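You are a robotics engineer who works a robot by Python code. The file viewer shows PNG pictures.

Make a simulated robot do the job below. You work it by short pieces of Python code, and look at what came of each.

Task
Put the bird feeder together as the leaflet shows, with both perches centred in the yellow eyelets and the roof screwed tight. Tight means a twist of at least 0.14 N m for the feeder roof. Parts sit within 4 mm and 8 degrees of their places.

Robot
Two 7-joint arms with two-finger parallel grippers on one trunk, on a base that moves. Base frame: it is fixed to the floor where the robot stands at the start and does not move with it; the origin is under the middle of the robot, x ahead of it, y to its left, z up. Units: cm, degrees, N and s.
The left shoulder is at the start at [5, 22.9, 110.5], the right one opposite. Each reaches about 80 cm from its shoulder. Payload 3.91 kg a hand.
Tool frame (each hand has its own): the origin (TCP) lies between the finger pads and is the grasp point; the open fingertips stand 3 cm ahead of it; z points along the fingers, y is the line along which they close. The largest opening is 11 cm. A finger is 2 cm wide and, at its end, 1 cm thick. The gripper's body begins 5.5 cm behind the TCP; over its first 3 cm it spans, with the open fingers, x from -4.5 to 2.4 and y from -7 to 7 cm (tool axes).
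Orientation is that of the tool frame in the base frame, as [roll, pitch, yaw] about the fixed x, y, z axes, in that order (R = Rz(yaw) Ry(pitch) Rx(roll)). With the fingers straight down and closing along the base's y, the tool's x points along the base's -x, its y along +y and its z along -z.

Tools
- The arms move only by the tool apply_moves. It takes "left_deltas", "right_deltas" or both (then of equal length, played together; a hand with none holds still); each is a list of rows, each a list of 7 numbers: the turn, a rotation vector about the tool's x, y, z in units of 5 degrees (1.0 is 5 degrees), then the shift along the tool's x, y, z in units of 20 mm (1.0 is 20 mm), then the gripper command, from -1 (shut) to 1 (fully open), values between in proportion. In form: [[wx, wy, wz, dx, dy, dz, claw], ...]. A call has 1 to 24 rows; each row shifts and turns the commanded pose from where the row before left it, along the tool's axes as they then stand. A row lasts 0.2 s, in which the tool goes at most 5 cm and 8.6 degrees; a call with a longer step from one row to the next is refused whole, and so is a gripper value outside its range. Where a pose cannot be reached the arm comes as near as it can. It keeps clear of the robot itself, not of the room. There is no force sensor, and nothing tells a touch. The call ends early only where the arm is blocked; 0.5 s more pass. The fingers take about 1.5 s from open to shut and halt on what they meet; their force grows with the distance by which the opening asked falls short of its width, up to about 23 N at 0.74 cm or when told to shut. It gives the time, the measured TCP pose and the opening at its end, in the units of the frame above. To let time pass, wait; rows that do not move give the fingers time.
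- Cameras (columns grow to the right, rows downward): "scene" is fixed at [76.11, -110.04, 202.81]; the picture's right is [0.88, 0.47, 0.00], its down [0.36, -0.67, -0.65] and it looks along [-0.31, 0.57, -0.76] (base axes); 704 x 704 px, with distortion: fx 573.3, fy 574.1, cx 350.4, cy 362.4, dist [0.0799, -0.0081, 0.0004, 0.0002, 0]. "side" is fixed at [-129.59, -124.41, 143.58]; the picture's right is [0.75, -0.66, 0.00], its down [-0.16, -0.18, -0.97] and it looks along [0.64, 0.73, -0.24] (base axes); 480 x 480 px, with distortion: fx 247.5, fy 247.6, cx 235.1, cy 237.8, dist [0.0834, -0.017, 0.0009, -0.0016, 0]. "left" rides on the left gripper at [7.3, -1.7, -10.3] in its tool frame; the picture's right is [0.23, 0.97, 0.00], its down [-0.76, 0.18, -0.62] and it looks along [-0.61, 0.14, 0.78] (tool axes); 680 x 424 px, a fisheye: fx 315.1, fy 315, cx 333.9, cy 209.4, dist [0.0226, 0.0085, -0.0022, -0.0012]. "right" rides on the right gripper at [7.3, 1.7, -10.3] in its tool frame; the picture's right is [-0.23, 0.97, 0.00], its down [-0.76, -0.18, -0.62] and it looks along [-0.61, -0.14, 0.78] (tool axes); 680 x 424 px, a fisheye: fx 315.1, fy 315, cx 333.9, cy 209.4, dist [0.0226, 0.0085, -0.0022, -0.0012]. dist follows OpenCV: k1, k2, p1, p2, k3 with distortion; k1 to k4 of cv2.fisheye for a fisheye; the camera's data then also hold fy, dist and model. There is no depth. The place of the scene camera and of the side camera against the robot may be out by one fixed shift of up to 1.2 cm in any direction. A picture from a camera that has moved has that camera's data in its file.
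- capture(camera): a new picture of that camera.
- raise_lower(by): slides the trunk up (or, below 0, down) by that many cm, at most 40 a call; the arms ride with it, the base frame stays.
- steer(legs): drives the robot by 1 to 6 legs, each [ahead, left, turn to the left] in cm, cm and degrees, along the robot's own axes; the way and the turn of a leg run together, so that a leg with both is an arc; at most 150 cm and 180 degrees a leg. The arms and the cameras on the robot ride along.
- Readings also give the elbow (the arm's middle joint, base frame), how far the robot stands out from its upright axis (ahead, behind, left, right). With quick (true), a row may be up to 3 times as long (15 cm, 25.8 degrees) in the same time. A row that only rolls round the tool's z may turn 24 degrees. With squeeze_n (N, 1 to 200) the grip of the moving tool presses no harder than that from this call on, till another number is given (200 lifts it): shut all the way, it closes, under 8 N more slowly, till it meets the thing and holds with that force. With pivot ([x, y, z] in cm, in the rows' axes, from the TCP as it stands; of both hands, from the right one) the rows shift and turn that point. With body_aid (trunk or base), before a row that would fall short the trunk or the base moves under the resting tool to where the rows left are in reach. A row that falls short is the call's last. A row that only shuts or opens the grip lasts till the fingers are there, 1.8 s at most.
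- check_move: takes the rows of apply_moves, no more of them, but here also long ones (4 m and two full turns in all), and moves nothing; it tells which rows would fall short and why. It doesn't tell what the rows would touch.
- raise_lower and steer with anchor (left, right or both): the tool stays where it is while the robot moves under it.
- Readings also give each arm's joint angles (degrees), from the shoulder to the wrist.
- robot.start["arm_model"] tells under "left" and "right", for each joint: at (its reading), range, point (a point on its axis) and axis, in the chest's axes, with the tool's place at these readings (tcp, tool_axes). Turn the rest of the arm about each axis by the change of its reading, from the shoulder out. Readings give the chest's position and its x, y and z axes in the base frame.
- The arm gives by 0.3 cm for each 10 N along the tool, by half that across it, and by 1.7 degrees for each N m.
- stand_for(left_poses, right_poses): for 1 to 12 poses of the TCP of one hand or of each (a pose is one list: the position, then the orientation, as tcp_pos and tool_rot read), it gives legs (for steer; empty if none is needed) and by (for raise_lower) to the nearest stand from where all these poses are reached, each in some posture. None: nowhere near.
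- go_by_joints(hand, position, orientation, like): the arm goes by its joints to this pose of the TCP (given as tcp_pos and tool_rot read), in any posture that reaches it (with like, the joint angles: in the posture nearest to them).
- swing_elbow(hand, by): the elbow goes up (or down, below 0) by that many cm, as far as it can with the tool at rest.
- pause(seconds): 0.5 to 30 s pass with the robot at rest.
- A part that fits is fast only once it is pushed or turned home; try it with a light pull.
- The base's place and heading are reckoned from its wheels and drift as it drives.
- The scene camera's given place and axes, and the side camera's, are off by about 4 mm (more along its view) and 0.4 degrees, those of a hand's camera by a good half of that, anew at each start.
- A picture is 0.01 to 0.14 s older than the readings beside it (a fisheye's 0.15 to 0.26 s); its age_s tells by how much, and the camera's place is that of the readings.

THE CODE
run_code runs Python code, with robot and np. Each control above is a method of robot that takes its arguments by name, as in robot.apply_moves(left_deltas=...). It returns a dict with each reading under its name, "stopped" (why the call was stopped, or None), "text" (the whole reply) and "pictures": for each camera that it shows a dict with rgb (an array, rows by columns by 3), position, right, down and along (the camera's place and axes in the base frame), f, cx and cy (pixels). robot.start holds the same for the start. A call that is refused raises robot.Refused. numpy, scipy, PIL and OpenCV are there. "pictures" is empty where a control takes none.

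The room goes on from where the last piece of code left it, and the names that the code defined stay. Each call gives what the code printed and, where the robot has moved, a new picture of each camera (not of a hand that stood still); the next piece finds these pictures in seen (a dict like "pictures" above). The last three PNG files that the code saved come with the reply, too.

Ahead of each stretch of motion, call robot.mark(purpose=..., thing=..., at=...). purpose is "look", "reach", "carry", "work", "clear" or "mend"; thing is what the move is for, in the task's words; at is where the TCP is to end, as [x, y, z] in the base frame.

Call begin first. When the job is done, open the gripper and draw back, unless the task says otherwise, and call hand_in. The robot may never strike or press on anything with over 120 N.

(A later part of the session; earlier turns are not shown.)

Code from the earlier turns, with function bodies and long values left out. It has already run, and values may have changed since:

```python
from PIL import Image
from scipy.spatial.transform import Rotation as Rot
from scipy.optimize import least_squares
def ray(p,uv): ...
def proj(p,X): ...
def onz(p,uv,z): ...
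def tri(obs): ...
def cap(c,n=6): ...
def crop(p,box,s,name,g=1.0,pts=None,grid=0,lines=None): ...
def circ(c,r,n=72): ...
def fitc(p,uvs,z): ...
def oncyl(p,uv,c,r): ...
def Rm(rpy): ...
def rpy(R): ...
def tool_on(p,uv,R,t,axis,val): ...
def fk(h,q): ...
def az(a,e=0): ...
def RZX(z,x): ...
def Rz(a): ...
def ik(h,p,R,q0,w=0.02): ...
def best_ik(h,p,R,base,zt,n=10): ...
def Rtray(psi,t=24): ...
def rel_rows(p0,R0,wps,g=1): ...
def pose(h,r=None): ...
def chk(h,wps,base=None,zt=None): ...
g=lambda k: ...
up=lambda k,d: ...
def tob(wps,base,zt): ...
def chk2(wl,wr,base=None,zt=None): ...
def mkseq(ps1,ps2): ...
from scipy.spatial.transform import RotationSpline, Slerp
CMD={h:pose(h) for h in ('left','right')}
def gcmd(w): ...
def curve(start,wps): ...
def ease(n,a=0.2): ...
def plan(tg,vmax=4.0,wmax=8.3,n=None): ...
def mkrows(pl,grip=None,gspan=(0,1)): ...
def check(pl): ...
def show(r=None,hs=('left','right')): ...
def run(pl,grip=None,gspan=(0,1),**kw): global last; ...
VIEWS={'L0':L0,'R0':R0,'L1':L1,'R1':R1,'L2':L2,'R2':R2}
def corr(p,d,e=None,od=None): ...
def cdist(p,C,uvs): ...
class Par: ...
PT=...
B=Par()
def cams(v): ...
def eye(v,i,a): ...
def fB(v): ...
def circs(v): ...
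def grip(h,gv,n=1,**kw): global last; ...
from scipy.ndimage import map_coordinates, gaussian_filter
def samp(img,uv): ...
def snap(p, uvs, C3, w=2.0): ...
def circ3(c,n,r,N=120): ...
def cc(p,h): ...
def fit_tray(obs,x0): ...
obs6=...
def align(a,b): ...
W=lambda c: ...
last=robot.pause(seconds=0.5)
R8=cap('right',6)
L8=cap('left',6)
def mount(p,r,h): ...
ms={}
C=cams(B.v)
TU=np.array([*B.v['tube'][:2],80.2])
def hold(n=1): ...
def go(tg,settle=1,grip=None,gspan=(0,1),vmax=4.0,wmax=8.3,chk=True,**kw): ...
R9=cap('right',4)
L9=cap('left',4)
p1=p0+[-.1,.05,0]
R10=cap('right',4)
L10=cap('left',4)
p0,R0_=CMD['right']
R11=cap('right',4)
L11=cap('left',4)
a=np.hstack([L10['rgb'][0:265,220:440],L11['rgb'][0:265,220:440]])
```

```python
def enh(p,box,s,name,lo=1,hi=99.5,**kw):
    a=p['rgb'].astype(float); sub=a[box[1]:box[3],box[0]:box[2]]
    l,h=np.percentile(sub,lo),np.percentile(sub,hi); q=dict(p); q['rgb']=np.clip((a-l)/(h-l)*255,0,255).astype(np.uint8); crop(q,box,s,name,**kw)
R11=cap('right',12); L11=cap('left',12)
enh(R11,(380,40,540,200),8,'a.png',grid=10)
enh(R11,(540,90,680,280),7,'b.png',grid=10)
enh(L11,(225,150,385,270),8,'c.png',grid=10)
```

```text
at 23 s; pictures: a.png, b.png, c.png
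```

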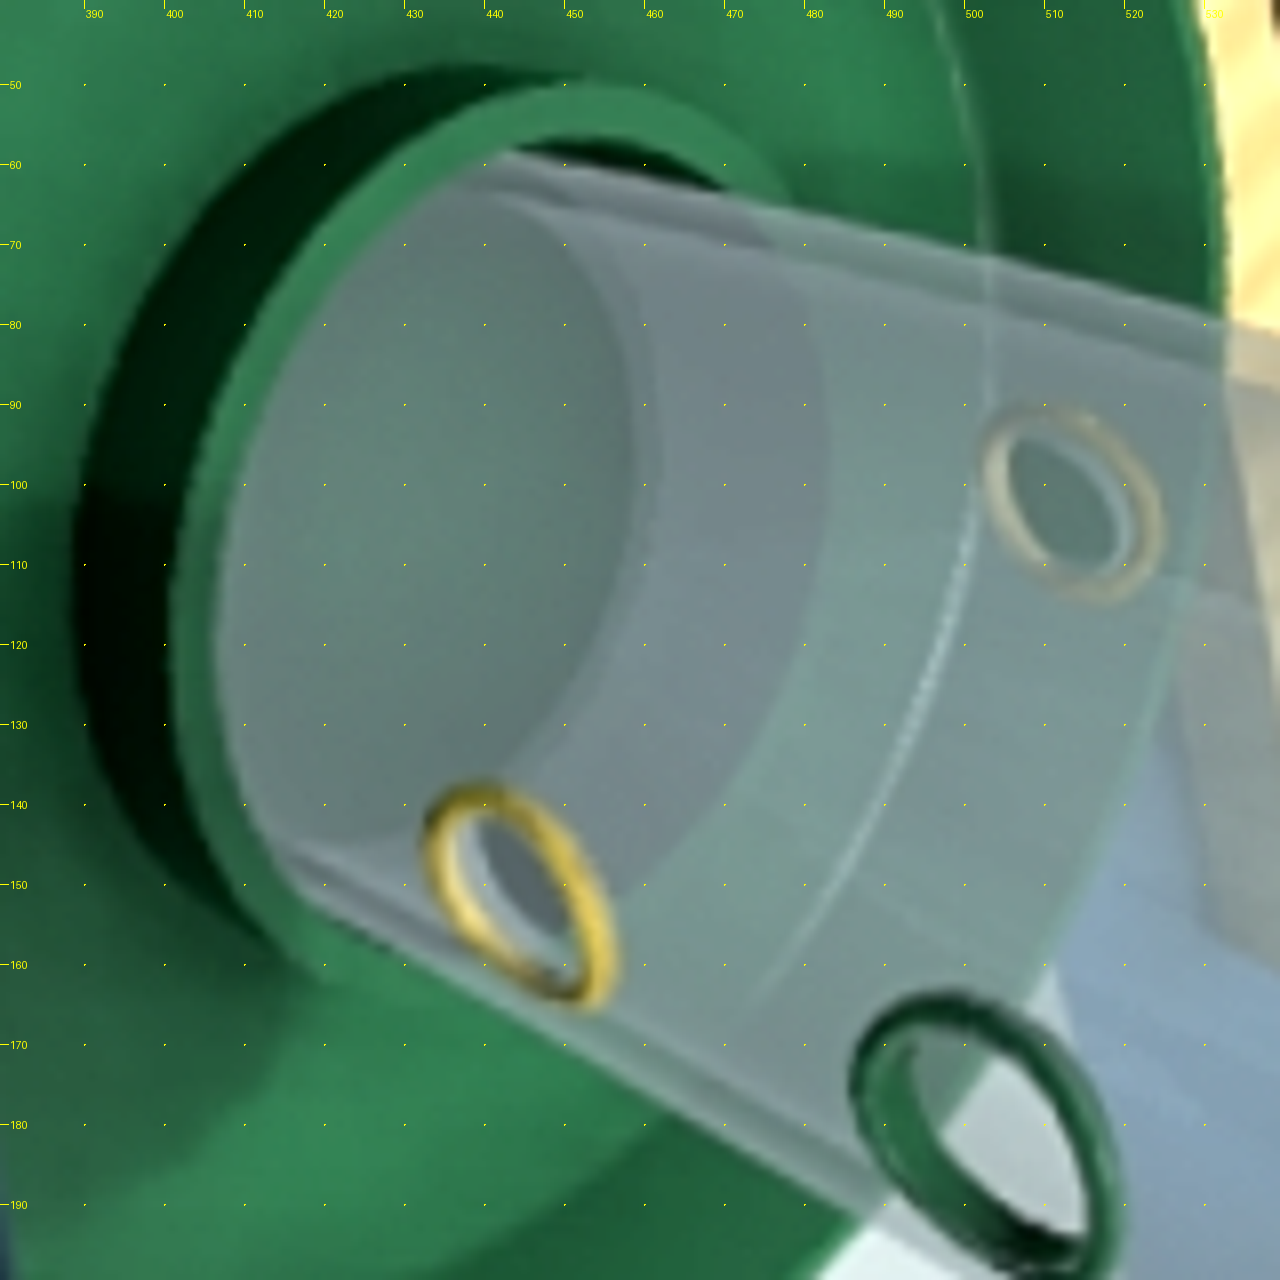

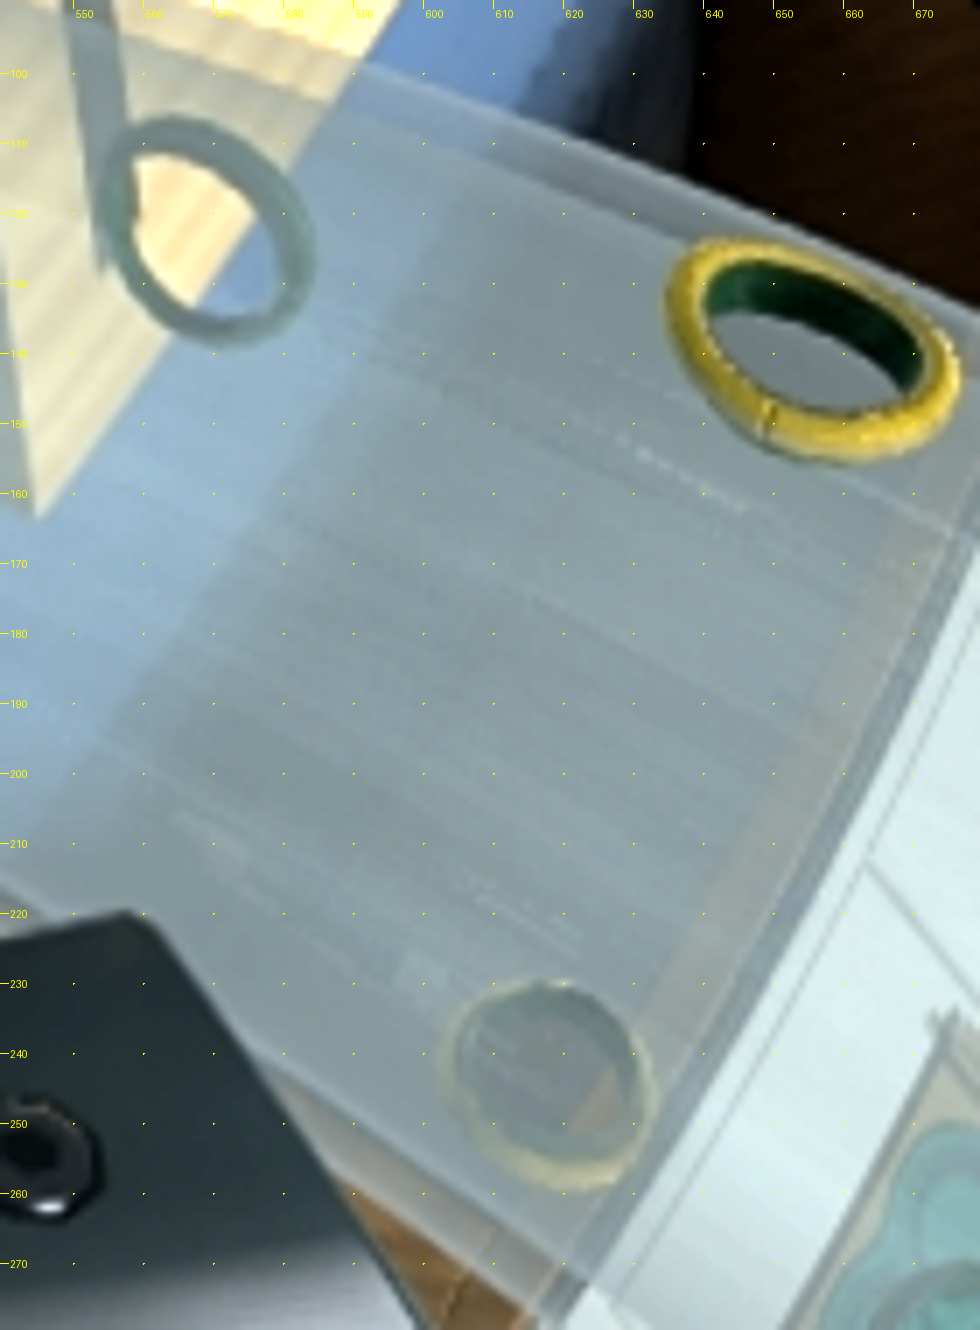

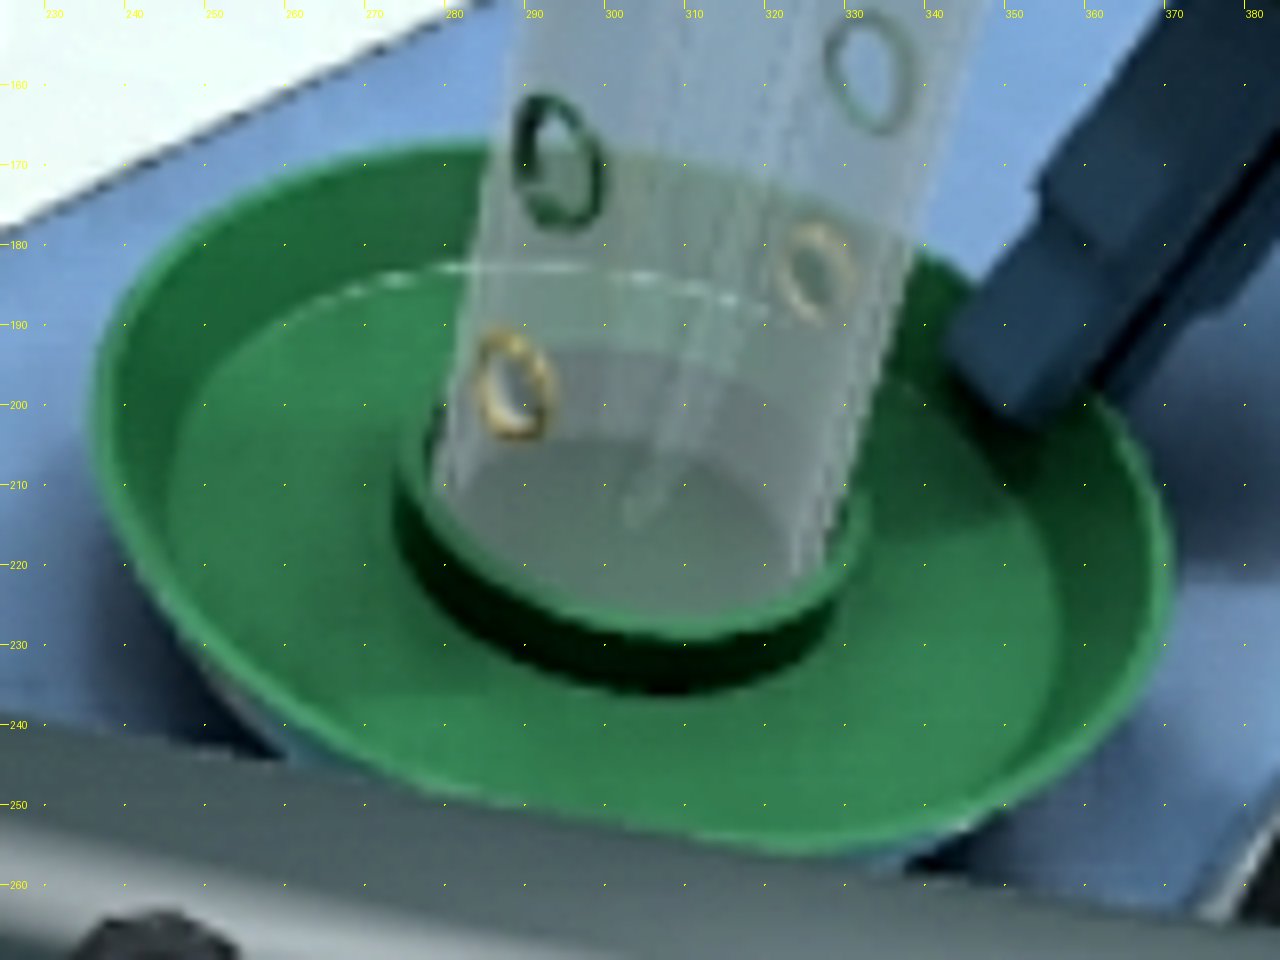

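```python
cR=cc(R11,'R')
def ringfit(p,uvs,a,z0):
    # ring on the tube at azimuth a
    f=lambda x:cdist(p,circ3(np.array([*TU[:2],x[0]])+2.75*az(x[1]),az(x[1]),x[2]),uvs)
    r=least_squares(f,[z0,a,.6]); return np.round(r.x,2),round(np.std(r.fun),2)
print('upper inner',ringfit(cR,[(640.3,133),(642,128.5),(648,126.5),(658,129),(667,135),(671.5,142),(668,147),(660,148.7),(650,146),(643,140)],160,93.6))
print('upper outer',ringfit(cR,[(634.7,132),(637,125.5),(646,123.3),(660,126.5),(672,134),(677,143),(673,152),(660,155.7),(647,152),(638,143)],160,93.6))
print('lower inner',ringfit(cR,[(436.7,146),(438,141.7),(442,141),(448,146),(452,154),(452.5,161),(449,161.7),(443,158),(438.5,152)],250,85.6))
print('lower outer',ringfit(cR,[(432.3,146),(434,139.5),(440,137),(448,141),(454,149),(457,159),(454,166),(447,164.5),(438,158)],250,85.6))
MR=ms['R8']; ML=ms['L8']
def fake(h,p,R):
    a,b=(MR if h=='right' else ML); q=dict(R8 if h=='right' else L8); M=R@b
    q.update(position=p+R@a,right=M[:,0],down=M[:,1],along=M[:,2]); return corr(q,B.v['c'+h[0].upper()])
for t in (15,20,25):
    R=RZX(az(0,-t),[0,0,1]); G=np.zeros(3); p=G-1.8*R[:,2]
    print(t,np.round(proj(fake('right',p,R),[[14.3,0,0],[16.3,0,0],[21.8,0,0]])),'box low',round(7.3*np.sin(np.radians(t))-4.5*np.cos(np.radians(t)),2))
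```

```text
upper inner (array([ 93.49, 160.79,   0.55]), np.float64(0.39))
upper outer (array([ 93.5 , 162.3 ,   0.76]), np.float64(0.76))
lower inner (array([ 85.67, 246.7 ,   0.53]), np.float64(0.36))
lower outer (array([ 85.66, 246.99,   0.77]), np.float64(0.49))
15 [[322.  40.]
 [322.  31.]
 [320.  12.]] box low -2.46
20 [[319.  26.]
 [317.  16.]
 [315.  -6.]] box low -1.73
25 [[315.  12.]
 [313.   1.]
 [310. -23.]] box low -0.99
at 23 s; pictures: none, as the robot has not moved
```

```python
v=B.v
u1=v['p1a']-v['p1b']; u1[2]=0; print(np.linalg.norm(u1)); u1/=np.linalg.norm(u1); a1=np.degrees(np.arctan2(u1[1],u1[0]))
T1=22; Rp1=RZX(az(a1,-T1),[0,0,1]); G1=v['p1b']+1.7*u1; G1[2]=82.45; pp1=G1-1.8*Rp1[:,2]
Rh=RZX(az(-65),[0,0,1]); ph=np.array([TU[0],TU[1],89.6])+1.2*az(115)
p0,R0_=CMD['right']
Rmid=Slerp([0,1],Rot.from_matrix([R0_,Rp1]))(0.5).as_matrix()
tg={'right':[(p0-3.5*R0_[:,2],R0_),(np.array([46.5,-46,94.]),Rmid),(pp1+[0,0,4.2]-1.0*u1,Rp1)],
    'left':[(ph+9*az(115)+[0,0,2],Rh),(ph+4*az(115),Rh),(ph-[.1,-.13,0],Rh)]}
pl=plan(tg); print(len(pl['right']),check(pl),a1,pp1)
```

```text
15.99240336221198
18 every row is in reach 82.30631576192759 [ 44.53405271 -68.48038694  83.12429187]
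at 23 s; pictures: scene, side
```

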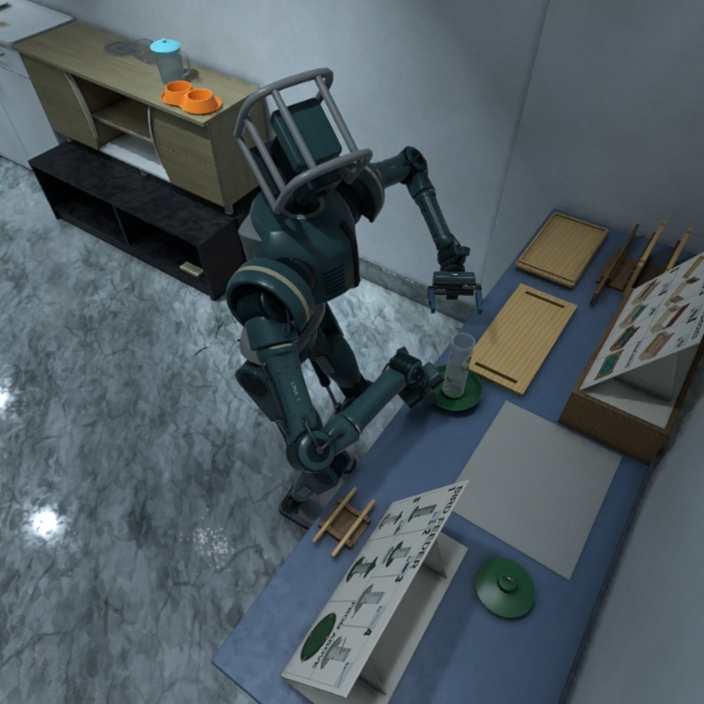

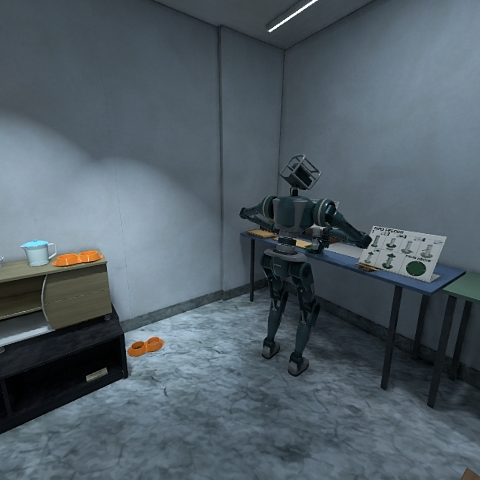

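```python
robot.mark(purpose='clear',thing='feeder tray',at=[float(x) for x in p0-3.5*R0_[:,2]])
grip('right',gcmd(1.4))
robot.mark(purpose='reach',thing='first perch',at=[float(x) for x in pp1])
go(tg,grip={'right':gcmd(2.6),'left':gcmd(8)},gspan=(.3,.8),settle=2)
R12=cap('right',8);L12=cap('left',8);st12=last
crop(R12,(230,0,470,280),4.5,'a.png',1.4,grid=10)
crop(L12,(170,0,520,280),4,'b.png',1.5,grid=10)
```

```text
t 24.0 stopped None chest [13.01, -20.54, 120.11]
right [ 51.92 -22.64  85.06] [153.4, 0.3, 149.8] open 1.37 err [ 0.18 -0.16 -0.07] [-0.09  0.07 -0.11] 
    q [42.0, 37.8, -72.2, 117.0, -137.4, 68.3, -71.3] elb [39.35, -58.73, 101.22]
t 28.5 stopped None chest [12.92, -20.62, 119.85]
right [ 44.44 -69.58  87.24] [179.8, -68.1, 82.6] open 2.6 err [ 0.04 -0.11 -0.08] [ 0.09 -0.09  0.11] 
    q [23.7, 83.7, -76.9, 57.1, -4.4, 91.6, -142.3] elb [25.81, -73.12, 115.52]
left [ 55.49 -14.27  89.48] [31.8, -89.8, 82.9] open 8.0 err [ 0.24 -0.1  -0.12] [-0.2   0.02 -0.3 ] 
    q [33.6, 42.2, -73.2, 95.8, 4.0, 24.2, -139.8] elb [27.94, 22.97, 100.05]
at 28 s; pictures: scene, right, left, side, a.png, b.png
```

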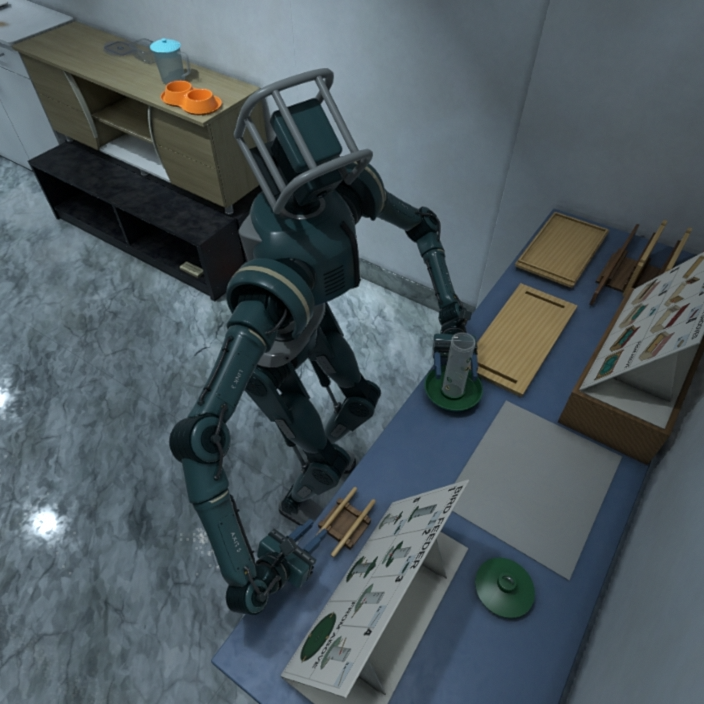

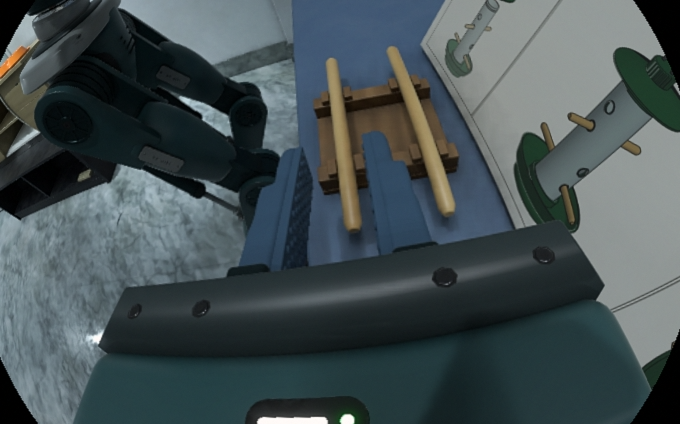

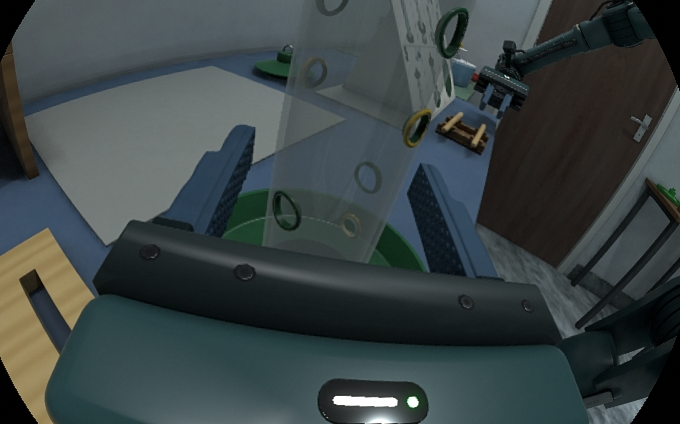

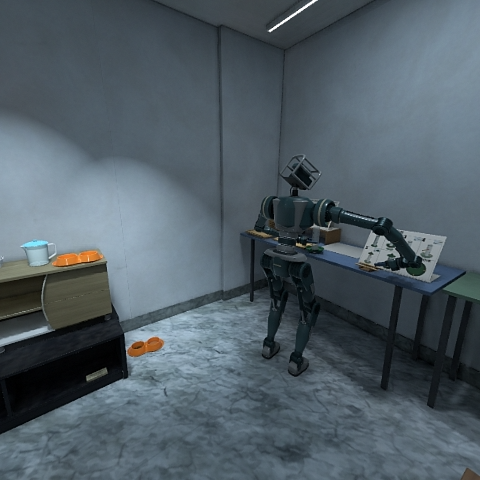

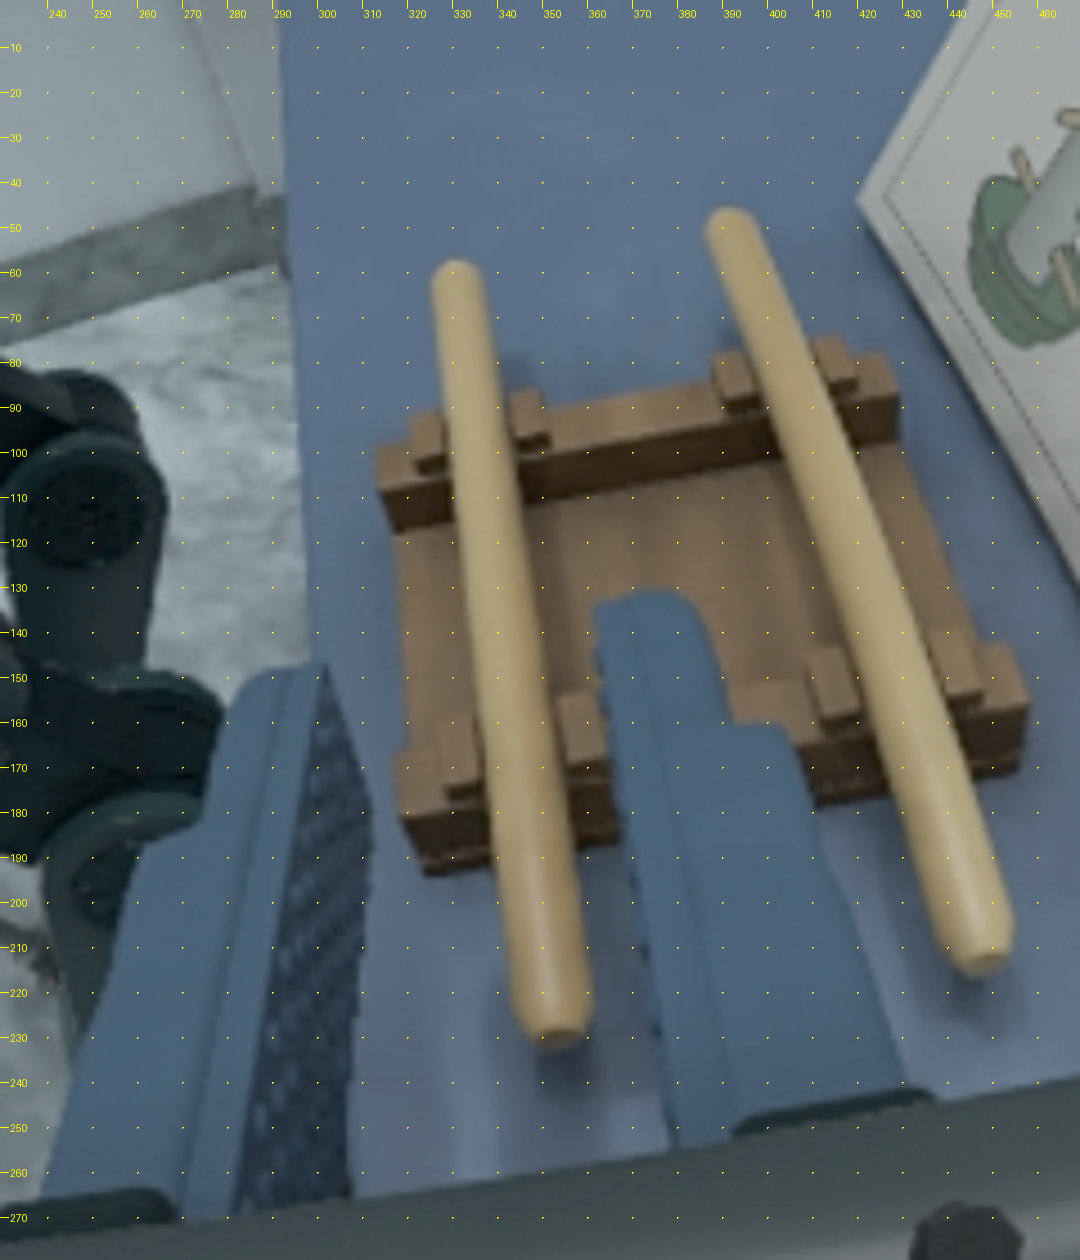

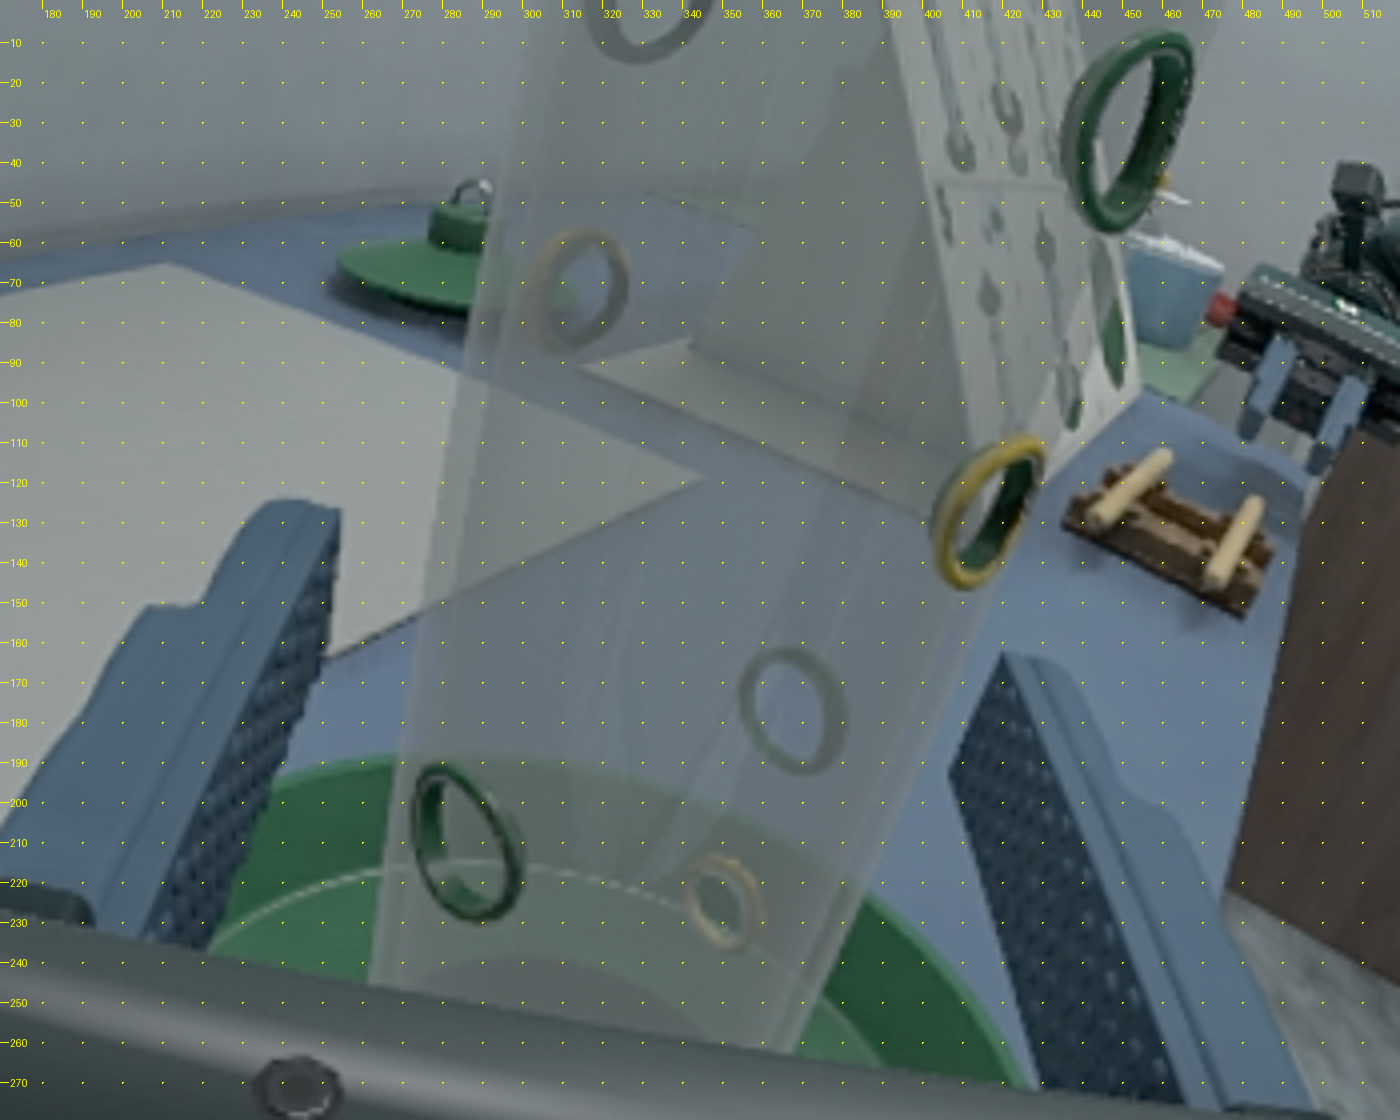

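```python
def raydist(p,uvs,a,u):
    d=ray(p,uvs); n=np.cross(d,u); n/=np.linalg.norm(n,axis=1)[:,None]; s=(n@(np.array(a)-p['position']))
    return s
def rod_edges(p,a,b,r,fr,w=2.5,minc=12):
    img=gaussian_filter(p['rgb'].astype(float),(0.6,0.6,0)); a=np.array(a);b=np.array(b);u=(b-a)/np.linalg.norm(b-a); out=[]
    for f in fr:
        X=a+(b-a)*f; n3=np.cross(X-p['position'],u); n3/=np.linalg.norm(n3)
        for sg in (-1,1):
            q=proj(p,[X+sg*r*n3,X+sg*r*n3+.1*u]); t=q[1]-q[0];t/=np.linalg.norm(t); n=np.array([-t[1],t[0]])
            s=np.arange(-w-.5,w+.51,.1); G=q[0]+s[:,None,None]*n+np.array([-1,0,1.])[None,:,None]*t
            v=samp(img,G).mean(1); g=np.linalg.norm(v[10:]-v[:-10],axis=1); ss=s[5:-5]; j=g.argmax()
            if g[j]<minc or j in(0,len(g)-1): continue
            k=(g>0.75*g.max())&(np.abs(ss-ss[j])<1); out.append(q[0]+n*np.average(ss[k],weights=g[k]-.74*g.max()))
    return np.array(out)
for k,p in (('R12',R12),('L12',L12)):
    VIEWS[k]=p; B.add('e_'+k,np.zeros(6),[.05]*3+[.08]*3)
PT['leaf']['R12']=(421,44); PT['matA']['L12']=(346.5,119)
PT['p1b']['R12']=(353,229.5); PT['p2b']['R12']=(447.7,213.3); PT['p1a']['R12']=(330.7,60); PT['p2a']['R12']=(391,48)
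PT['p1a']['L12']=(473,144.3);PT['p2a']['L12']=(443.3,128.7)
B.solve(fB); C=cams(B.v); v=B.v
RODS=[]
for w in ('R12','R8','R1'):
    for k in ('p1','p2'):
        RODS.append((w,k,rod_edges(C[w],v[k+'a'],v[k+'b'],.47,np.r_[np.linspace(.06,.2,4),np.linspace(.38,.6,3),np.linspace(.82,.94,4)])))
B.add('rp',[.47])
_fB=fB
def fB2(v):
    out=_fB(v); C=cams(v)
    for w,k,uv in RODS:
        u=v[k+'a']-v[k+'b'];u=u/np.linalg.norm(u); dist=np.linalg.norm((v[k+'a']+v[k+'b'])/2-C[w]['position'])
        out['rod'+w+k]=(np.abs(raydist(C[w],uv,v[k+'b'],u))-v['rp'][0])/dist*315/.8
    out['lvl']=np.array([v['p1a'][2]-v['p1b'][2],v['p2a'][2]-v['p2b'][2],v['p1a'][2]-v['p2a'][2]])/.02
    return out
B.solve(fB2); v=B.v; C=cams(v)
for k in ('cL','cR','p1a','p1b','p2a','p2b','rp','e_R12','e_L12','tube','ez'): print(k,np.round(v[k],2),np.round(B.sd[k],2))
print({k:round(float(np.sqrt(np.mean(np.square(a)))),1) for k,a in B.res.items() if '12' in k or 'rod' in k})
def fit_tube(obs,x0):
    f=lambda x:np.concatenate([(proj(p,np.array([x[0],x[1],v['ez'][i]+x[3]])+x[4]*az(x[2]+a))[0]-uv) for p,i,a,uv in obs]+[[(x[4]-2.65)/.1]])
    r=least_squares(f,x0); print('tube',np.round(r.x,2),np.round(r.fun,1)); return r.x
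cL=C['L12']
xt12=fit_tube([(cL,0,180,(350.3,225.3)),(cL,1,180,(367.5,177)),(cL,1,0,(286.3,210)),(cL,2,90,(416.5,127.5)),(cL,2,270,(314,72)),(cL,3,90,(451.5,32.5))],[55.86,-15.39,69.5,0,2.65])
pL,RL=pose('left',st12); print('tube in left tool',RL.T@(np.array([xt12[0],xt12[1],89.5])-pL))
print('left tips',tool_on(cL,[(254.7,126.5),(420,162.7),(406.7,193)],RL,pL,2,3))
```

```text
cL [-0.17 -0.15 -0.09 -0.15  0.23 -0.04] [0.09 0.07 0.11 0.08 0.07 0.09]
cR [-0.04 -0.09  0.68 -0.03  0.06 -0.05] [0.06 0.06 0.1  0.08 0.07 0.08]
p1a [ 46.8  -52.75  82.33] [0.06 0.08 0.08]
p1b [ 44.65 -68.61  82.33] [0.07 0.08 0.08]
p2a [ 51.95 -53.5   82.33] [0.06 0.08 0.08]
p2b [ 49.78 -69.35  82.34] [0.06 0.08 0.08]
rp [0.46] [0.01]
e_R12 [-0.01 -0.   -0.01 -0.01  0.03  0.04] [0.05 0.05 0.05 0.08 0.08 0.07]
e_L12 [-0.02  0.01  0.    0.    0.01 -0.04] [0.05 0.05 0.05 0.07 0.08 0.07]
tube [ 55.96 -15.44  69.5    2.64] [0.07 0.05 0.35 0.02]
ez [85.56 88.94 93.55 96.93] [0.08 0.08 0.07 0.07]
{'matAL12': 0.9, 'leafR12': 0.6, 'p1aR12': 0.7, 'p1aL12': 0.4, 'p1bR12': 0.3, 'p2aR12': 0.2, 'p2aL12': 1.0, 'p2bR12': 0.8, 'eyL1290': 0.8, 'rodR12p1': 0.3, 'rodR12p2': 0.3, 'rodR8p1': 0.3, 'rodR8p2': 0.3, 'rodR1p1': 0.5, 'rodR1p2': 0.4}
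tube [ 56.08 -15.59  69.77   0.     2.66] [ 0.   0.1  0.2  0.  -0.2 -0.2 -0.1 -0.8 -0.3  1.   0.4  0.1  0.1]
tube in left tool [0.01569641 0.0166657  1.44034041]
left tips [[ 1.16 -4.02  3.  ]
 [ 1.09  4.1   3.  ]
 [-0.81  4.1   3.  ]]
at 28 s; pictures: none, as the robot has not moved
```

```python
u1=v['p1a']-v['p1b']; u1[2]=0; u1/=np.linalg.norm(u1); a1=np.degrees(np.arctan2(u1[1],u1[0]))
Rp1=RZX(az(a1,-T1),[0,0,1]); G1=v['p1b']+1.7*u1; pp1=G1-1.8*Rp1[:,2]
eR=pose('right')[0]-CMD['right'][0]
print(a1,pp1,eR)
robot.mark(purpose='reach',thing='first perch',at=[float(x) for x in pp1])
go({'right':[(pp1-eR+[0,0,.03],Rp1)],'left':[CMD['left']]},grip={'left':-1,'right':gcmd(1.8)},vmax=1.0,settle=2)
R13=cap('right',8);L13=cap('left',8);st13=last
C13=cc(R13,'R')
crop(R13,(230,0,470,280),4.5,'a.png',1.4,grid=10,lines=[proj(C13,[v['p1a']+(v['p1b']-v['p1a'])*f for f in np.linspace(0,1,20)])])
crop(L13,(170,0,520,280),4,'b.png',1.5,grid=10)
```

```text
82.28480474613993 [ 44.65144331 -68.57906295  83.00630633] [ 0.03982423 -0.1086151  -0.08429187]
t 30.2 stopped None chest [12.92, -20.62, 119.85]
right [ 44.58 -68.46  82.96] [179.8, -68.2, 82.6] open 1.8 err [-0.03  0.01 -0.16] [ 0.19 -0.1   0.13] 
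    q [22.2, 76.7, -77.0, 50.6, -4.9, 91.3, -144.6] elb [26.93, -72.3, 111.79]
left [ 55.49 -14.26  89.47] [28.5, -89.7, 86.1] open 5.66 err [ 0.24 -0.09 -0.13] [-0.3   0.02 -0.4 ] 
    q [33.6, 42.2, -73.1, 95.8, 4.0, 24.2, -139.8] elb [27.94, 22.97, 100.05]
at 30 s; pictures: scene, right, left, side, a.png, b.png
```

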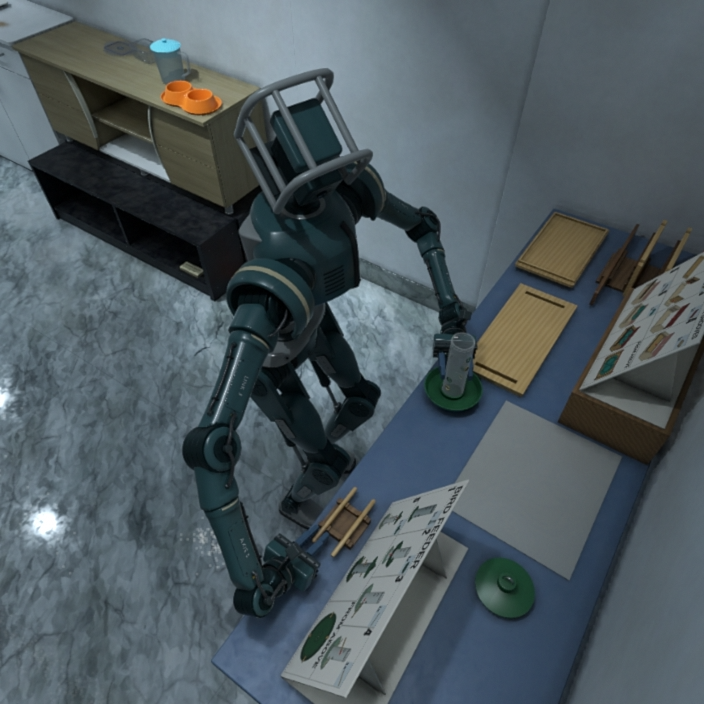

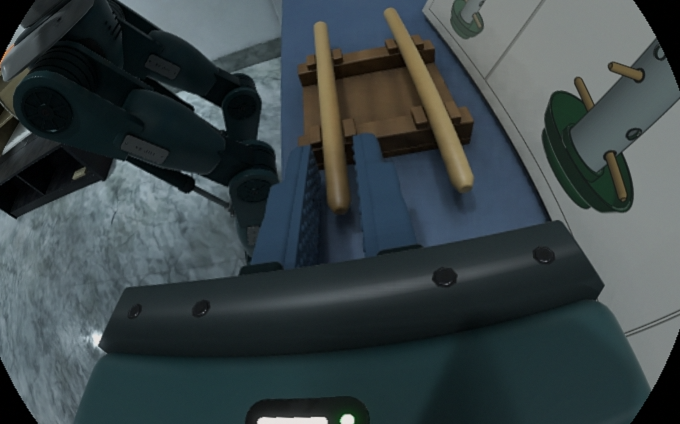

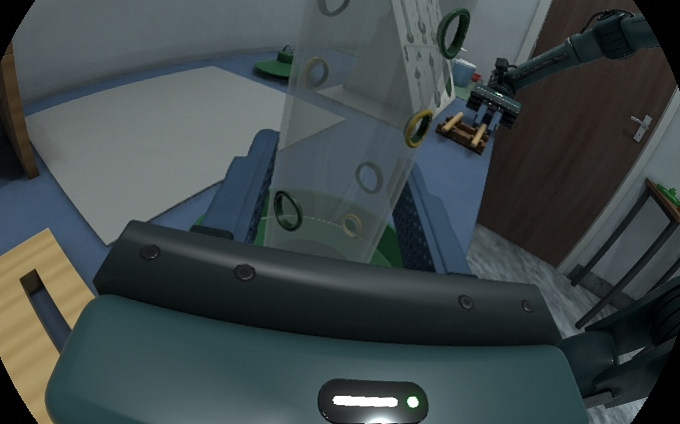

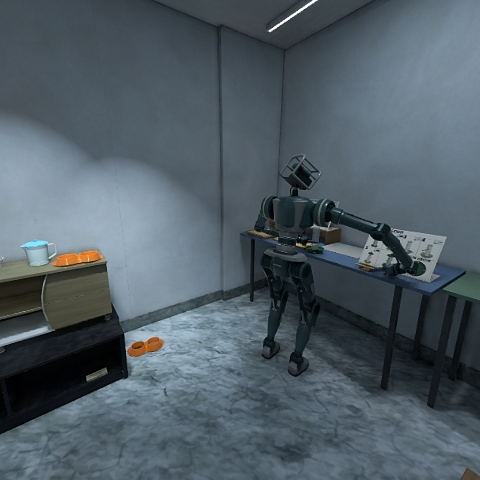

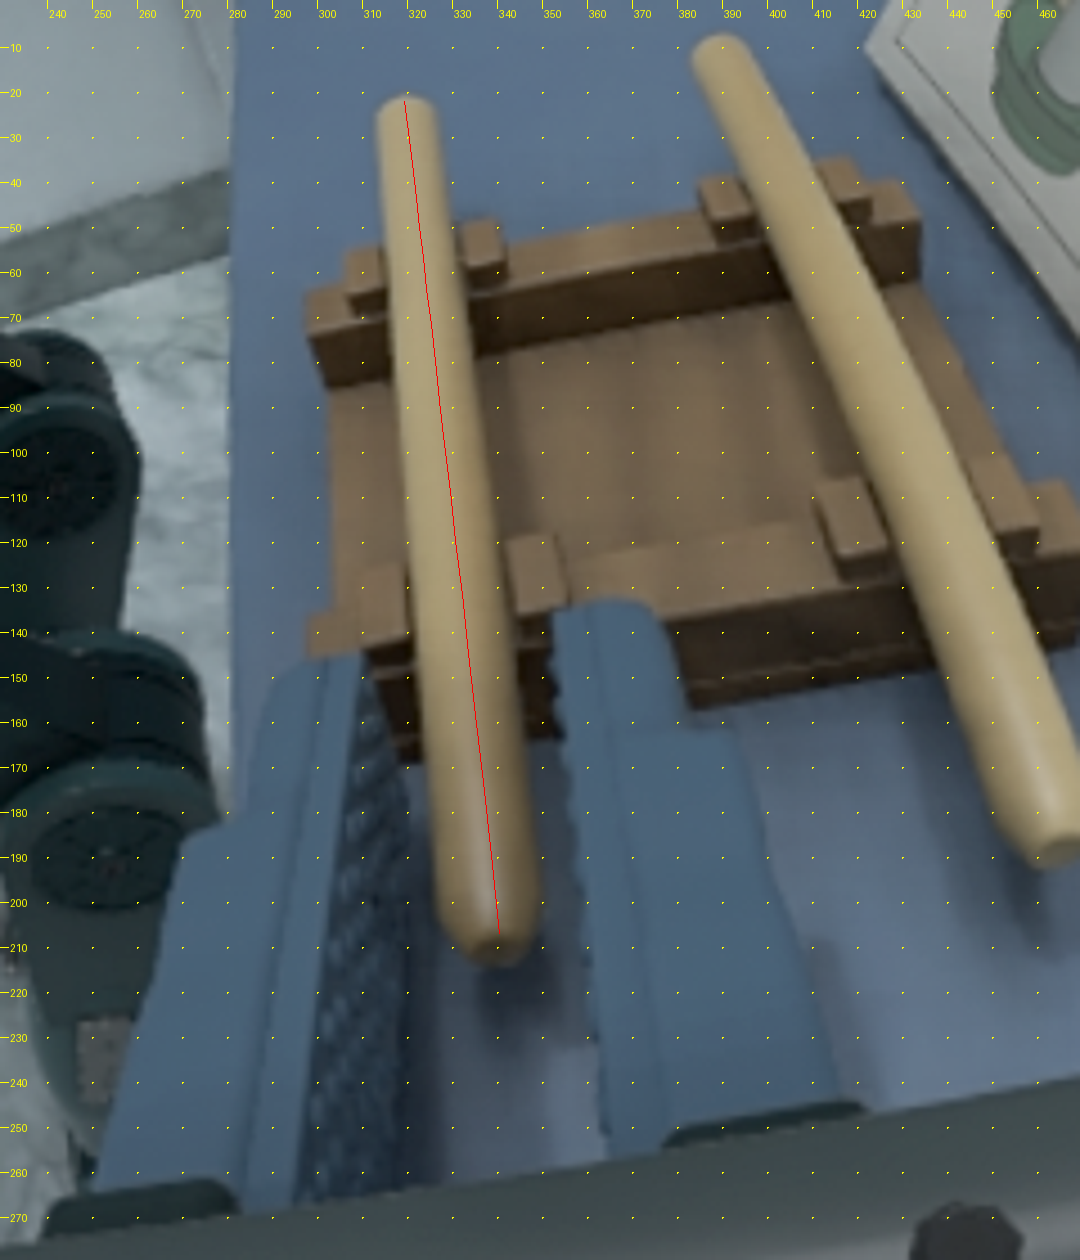

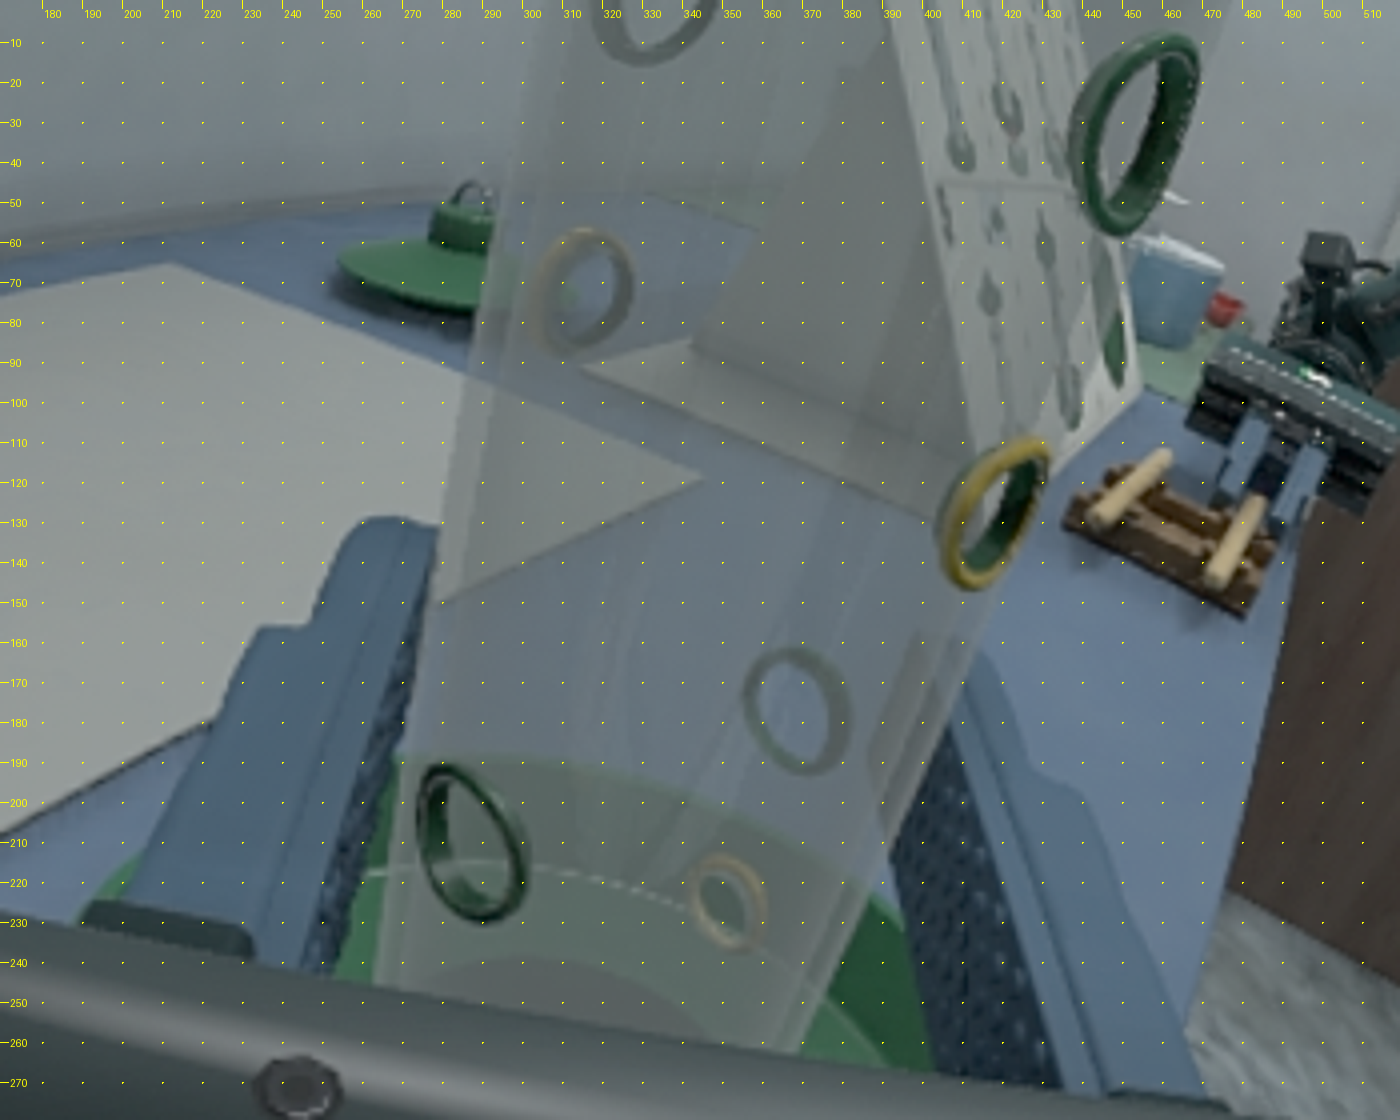

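```python
grip('right',-1)
R14=cap('right',8); st14=last
TC=np.array([56.05,-15.58,0]); AL=69.7; uL=az(AL)
pm,Rmm=pose('right')
tip_t=Rmm.T@(v['p1a']-pm); u_t=Rmm.T@u1; print(tip_t,u_t)
Rins=Rz(AL-a1)@Rmm
tipw=TC+[0,0,85.56]-4.6*uL; pin=tipw-Rins@tip_t
p0,R0_=CMD['right']
robot.mark(purpose='carry',thing='first perch',at=[float(x) for x in pin])
go({'right':[(p0+[0,.3,3.0],R0_),(pin-7*uL+[0,0,1.0],Rins),(pin,Rins)]},vmax=3.0,settle=2)
R15=cap('right',10);L15=cap('left',10);st15=last
crop(R15,(250,0,400,110),8,'a.png',1.4,grid=10)
crop(L15,(320,140,460,280),8,'b.png',1.5,grid=10)
```

```text
t 31.0 stopped None chest [12.92, -20.62, 119.85]
right [ 44.58 -68.46  82.96] [179.8, -68.2, 82.6] open 0.92 err [-0.03  0.01 -0.16] [ 0.19 -0.1   0.13] 
    q [22.2, 76.7, -77.0, 50.6, -4.9, 91.3, -144.6] elb [26.93, -72.3, 111.79]
[ 5.30446015  0.12181956 14.96587511] [0.37136222 0.00226016 0.92848532]
t 35.3 stopped None chest [13.16, -20.74, 120.24]
right [ 48.98 -34.81  86.11] [179.7, -68.3, 70.2] open 0.92 err [ 0.11 -0.07 -0.08] [ 0.08 -0.07  0.09] 
    q [29.9, 72.5, -79.6, 114.7, 5.3, 15.4, -140.9] elb [28.73, -71.24, 110.51]
at 35 s; pictures: scene, right, left, side, a.png, b.png
```

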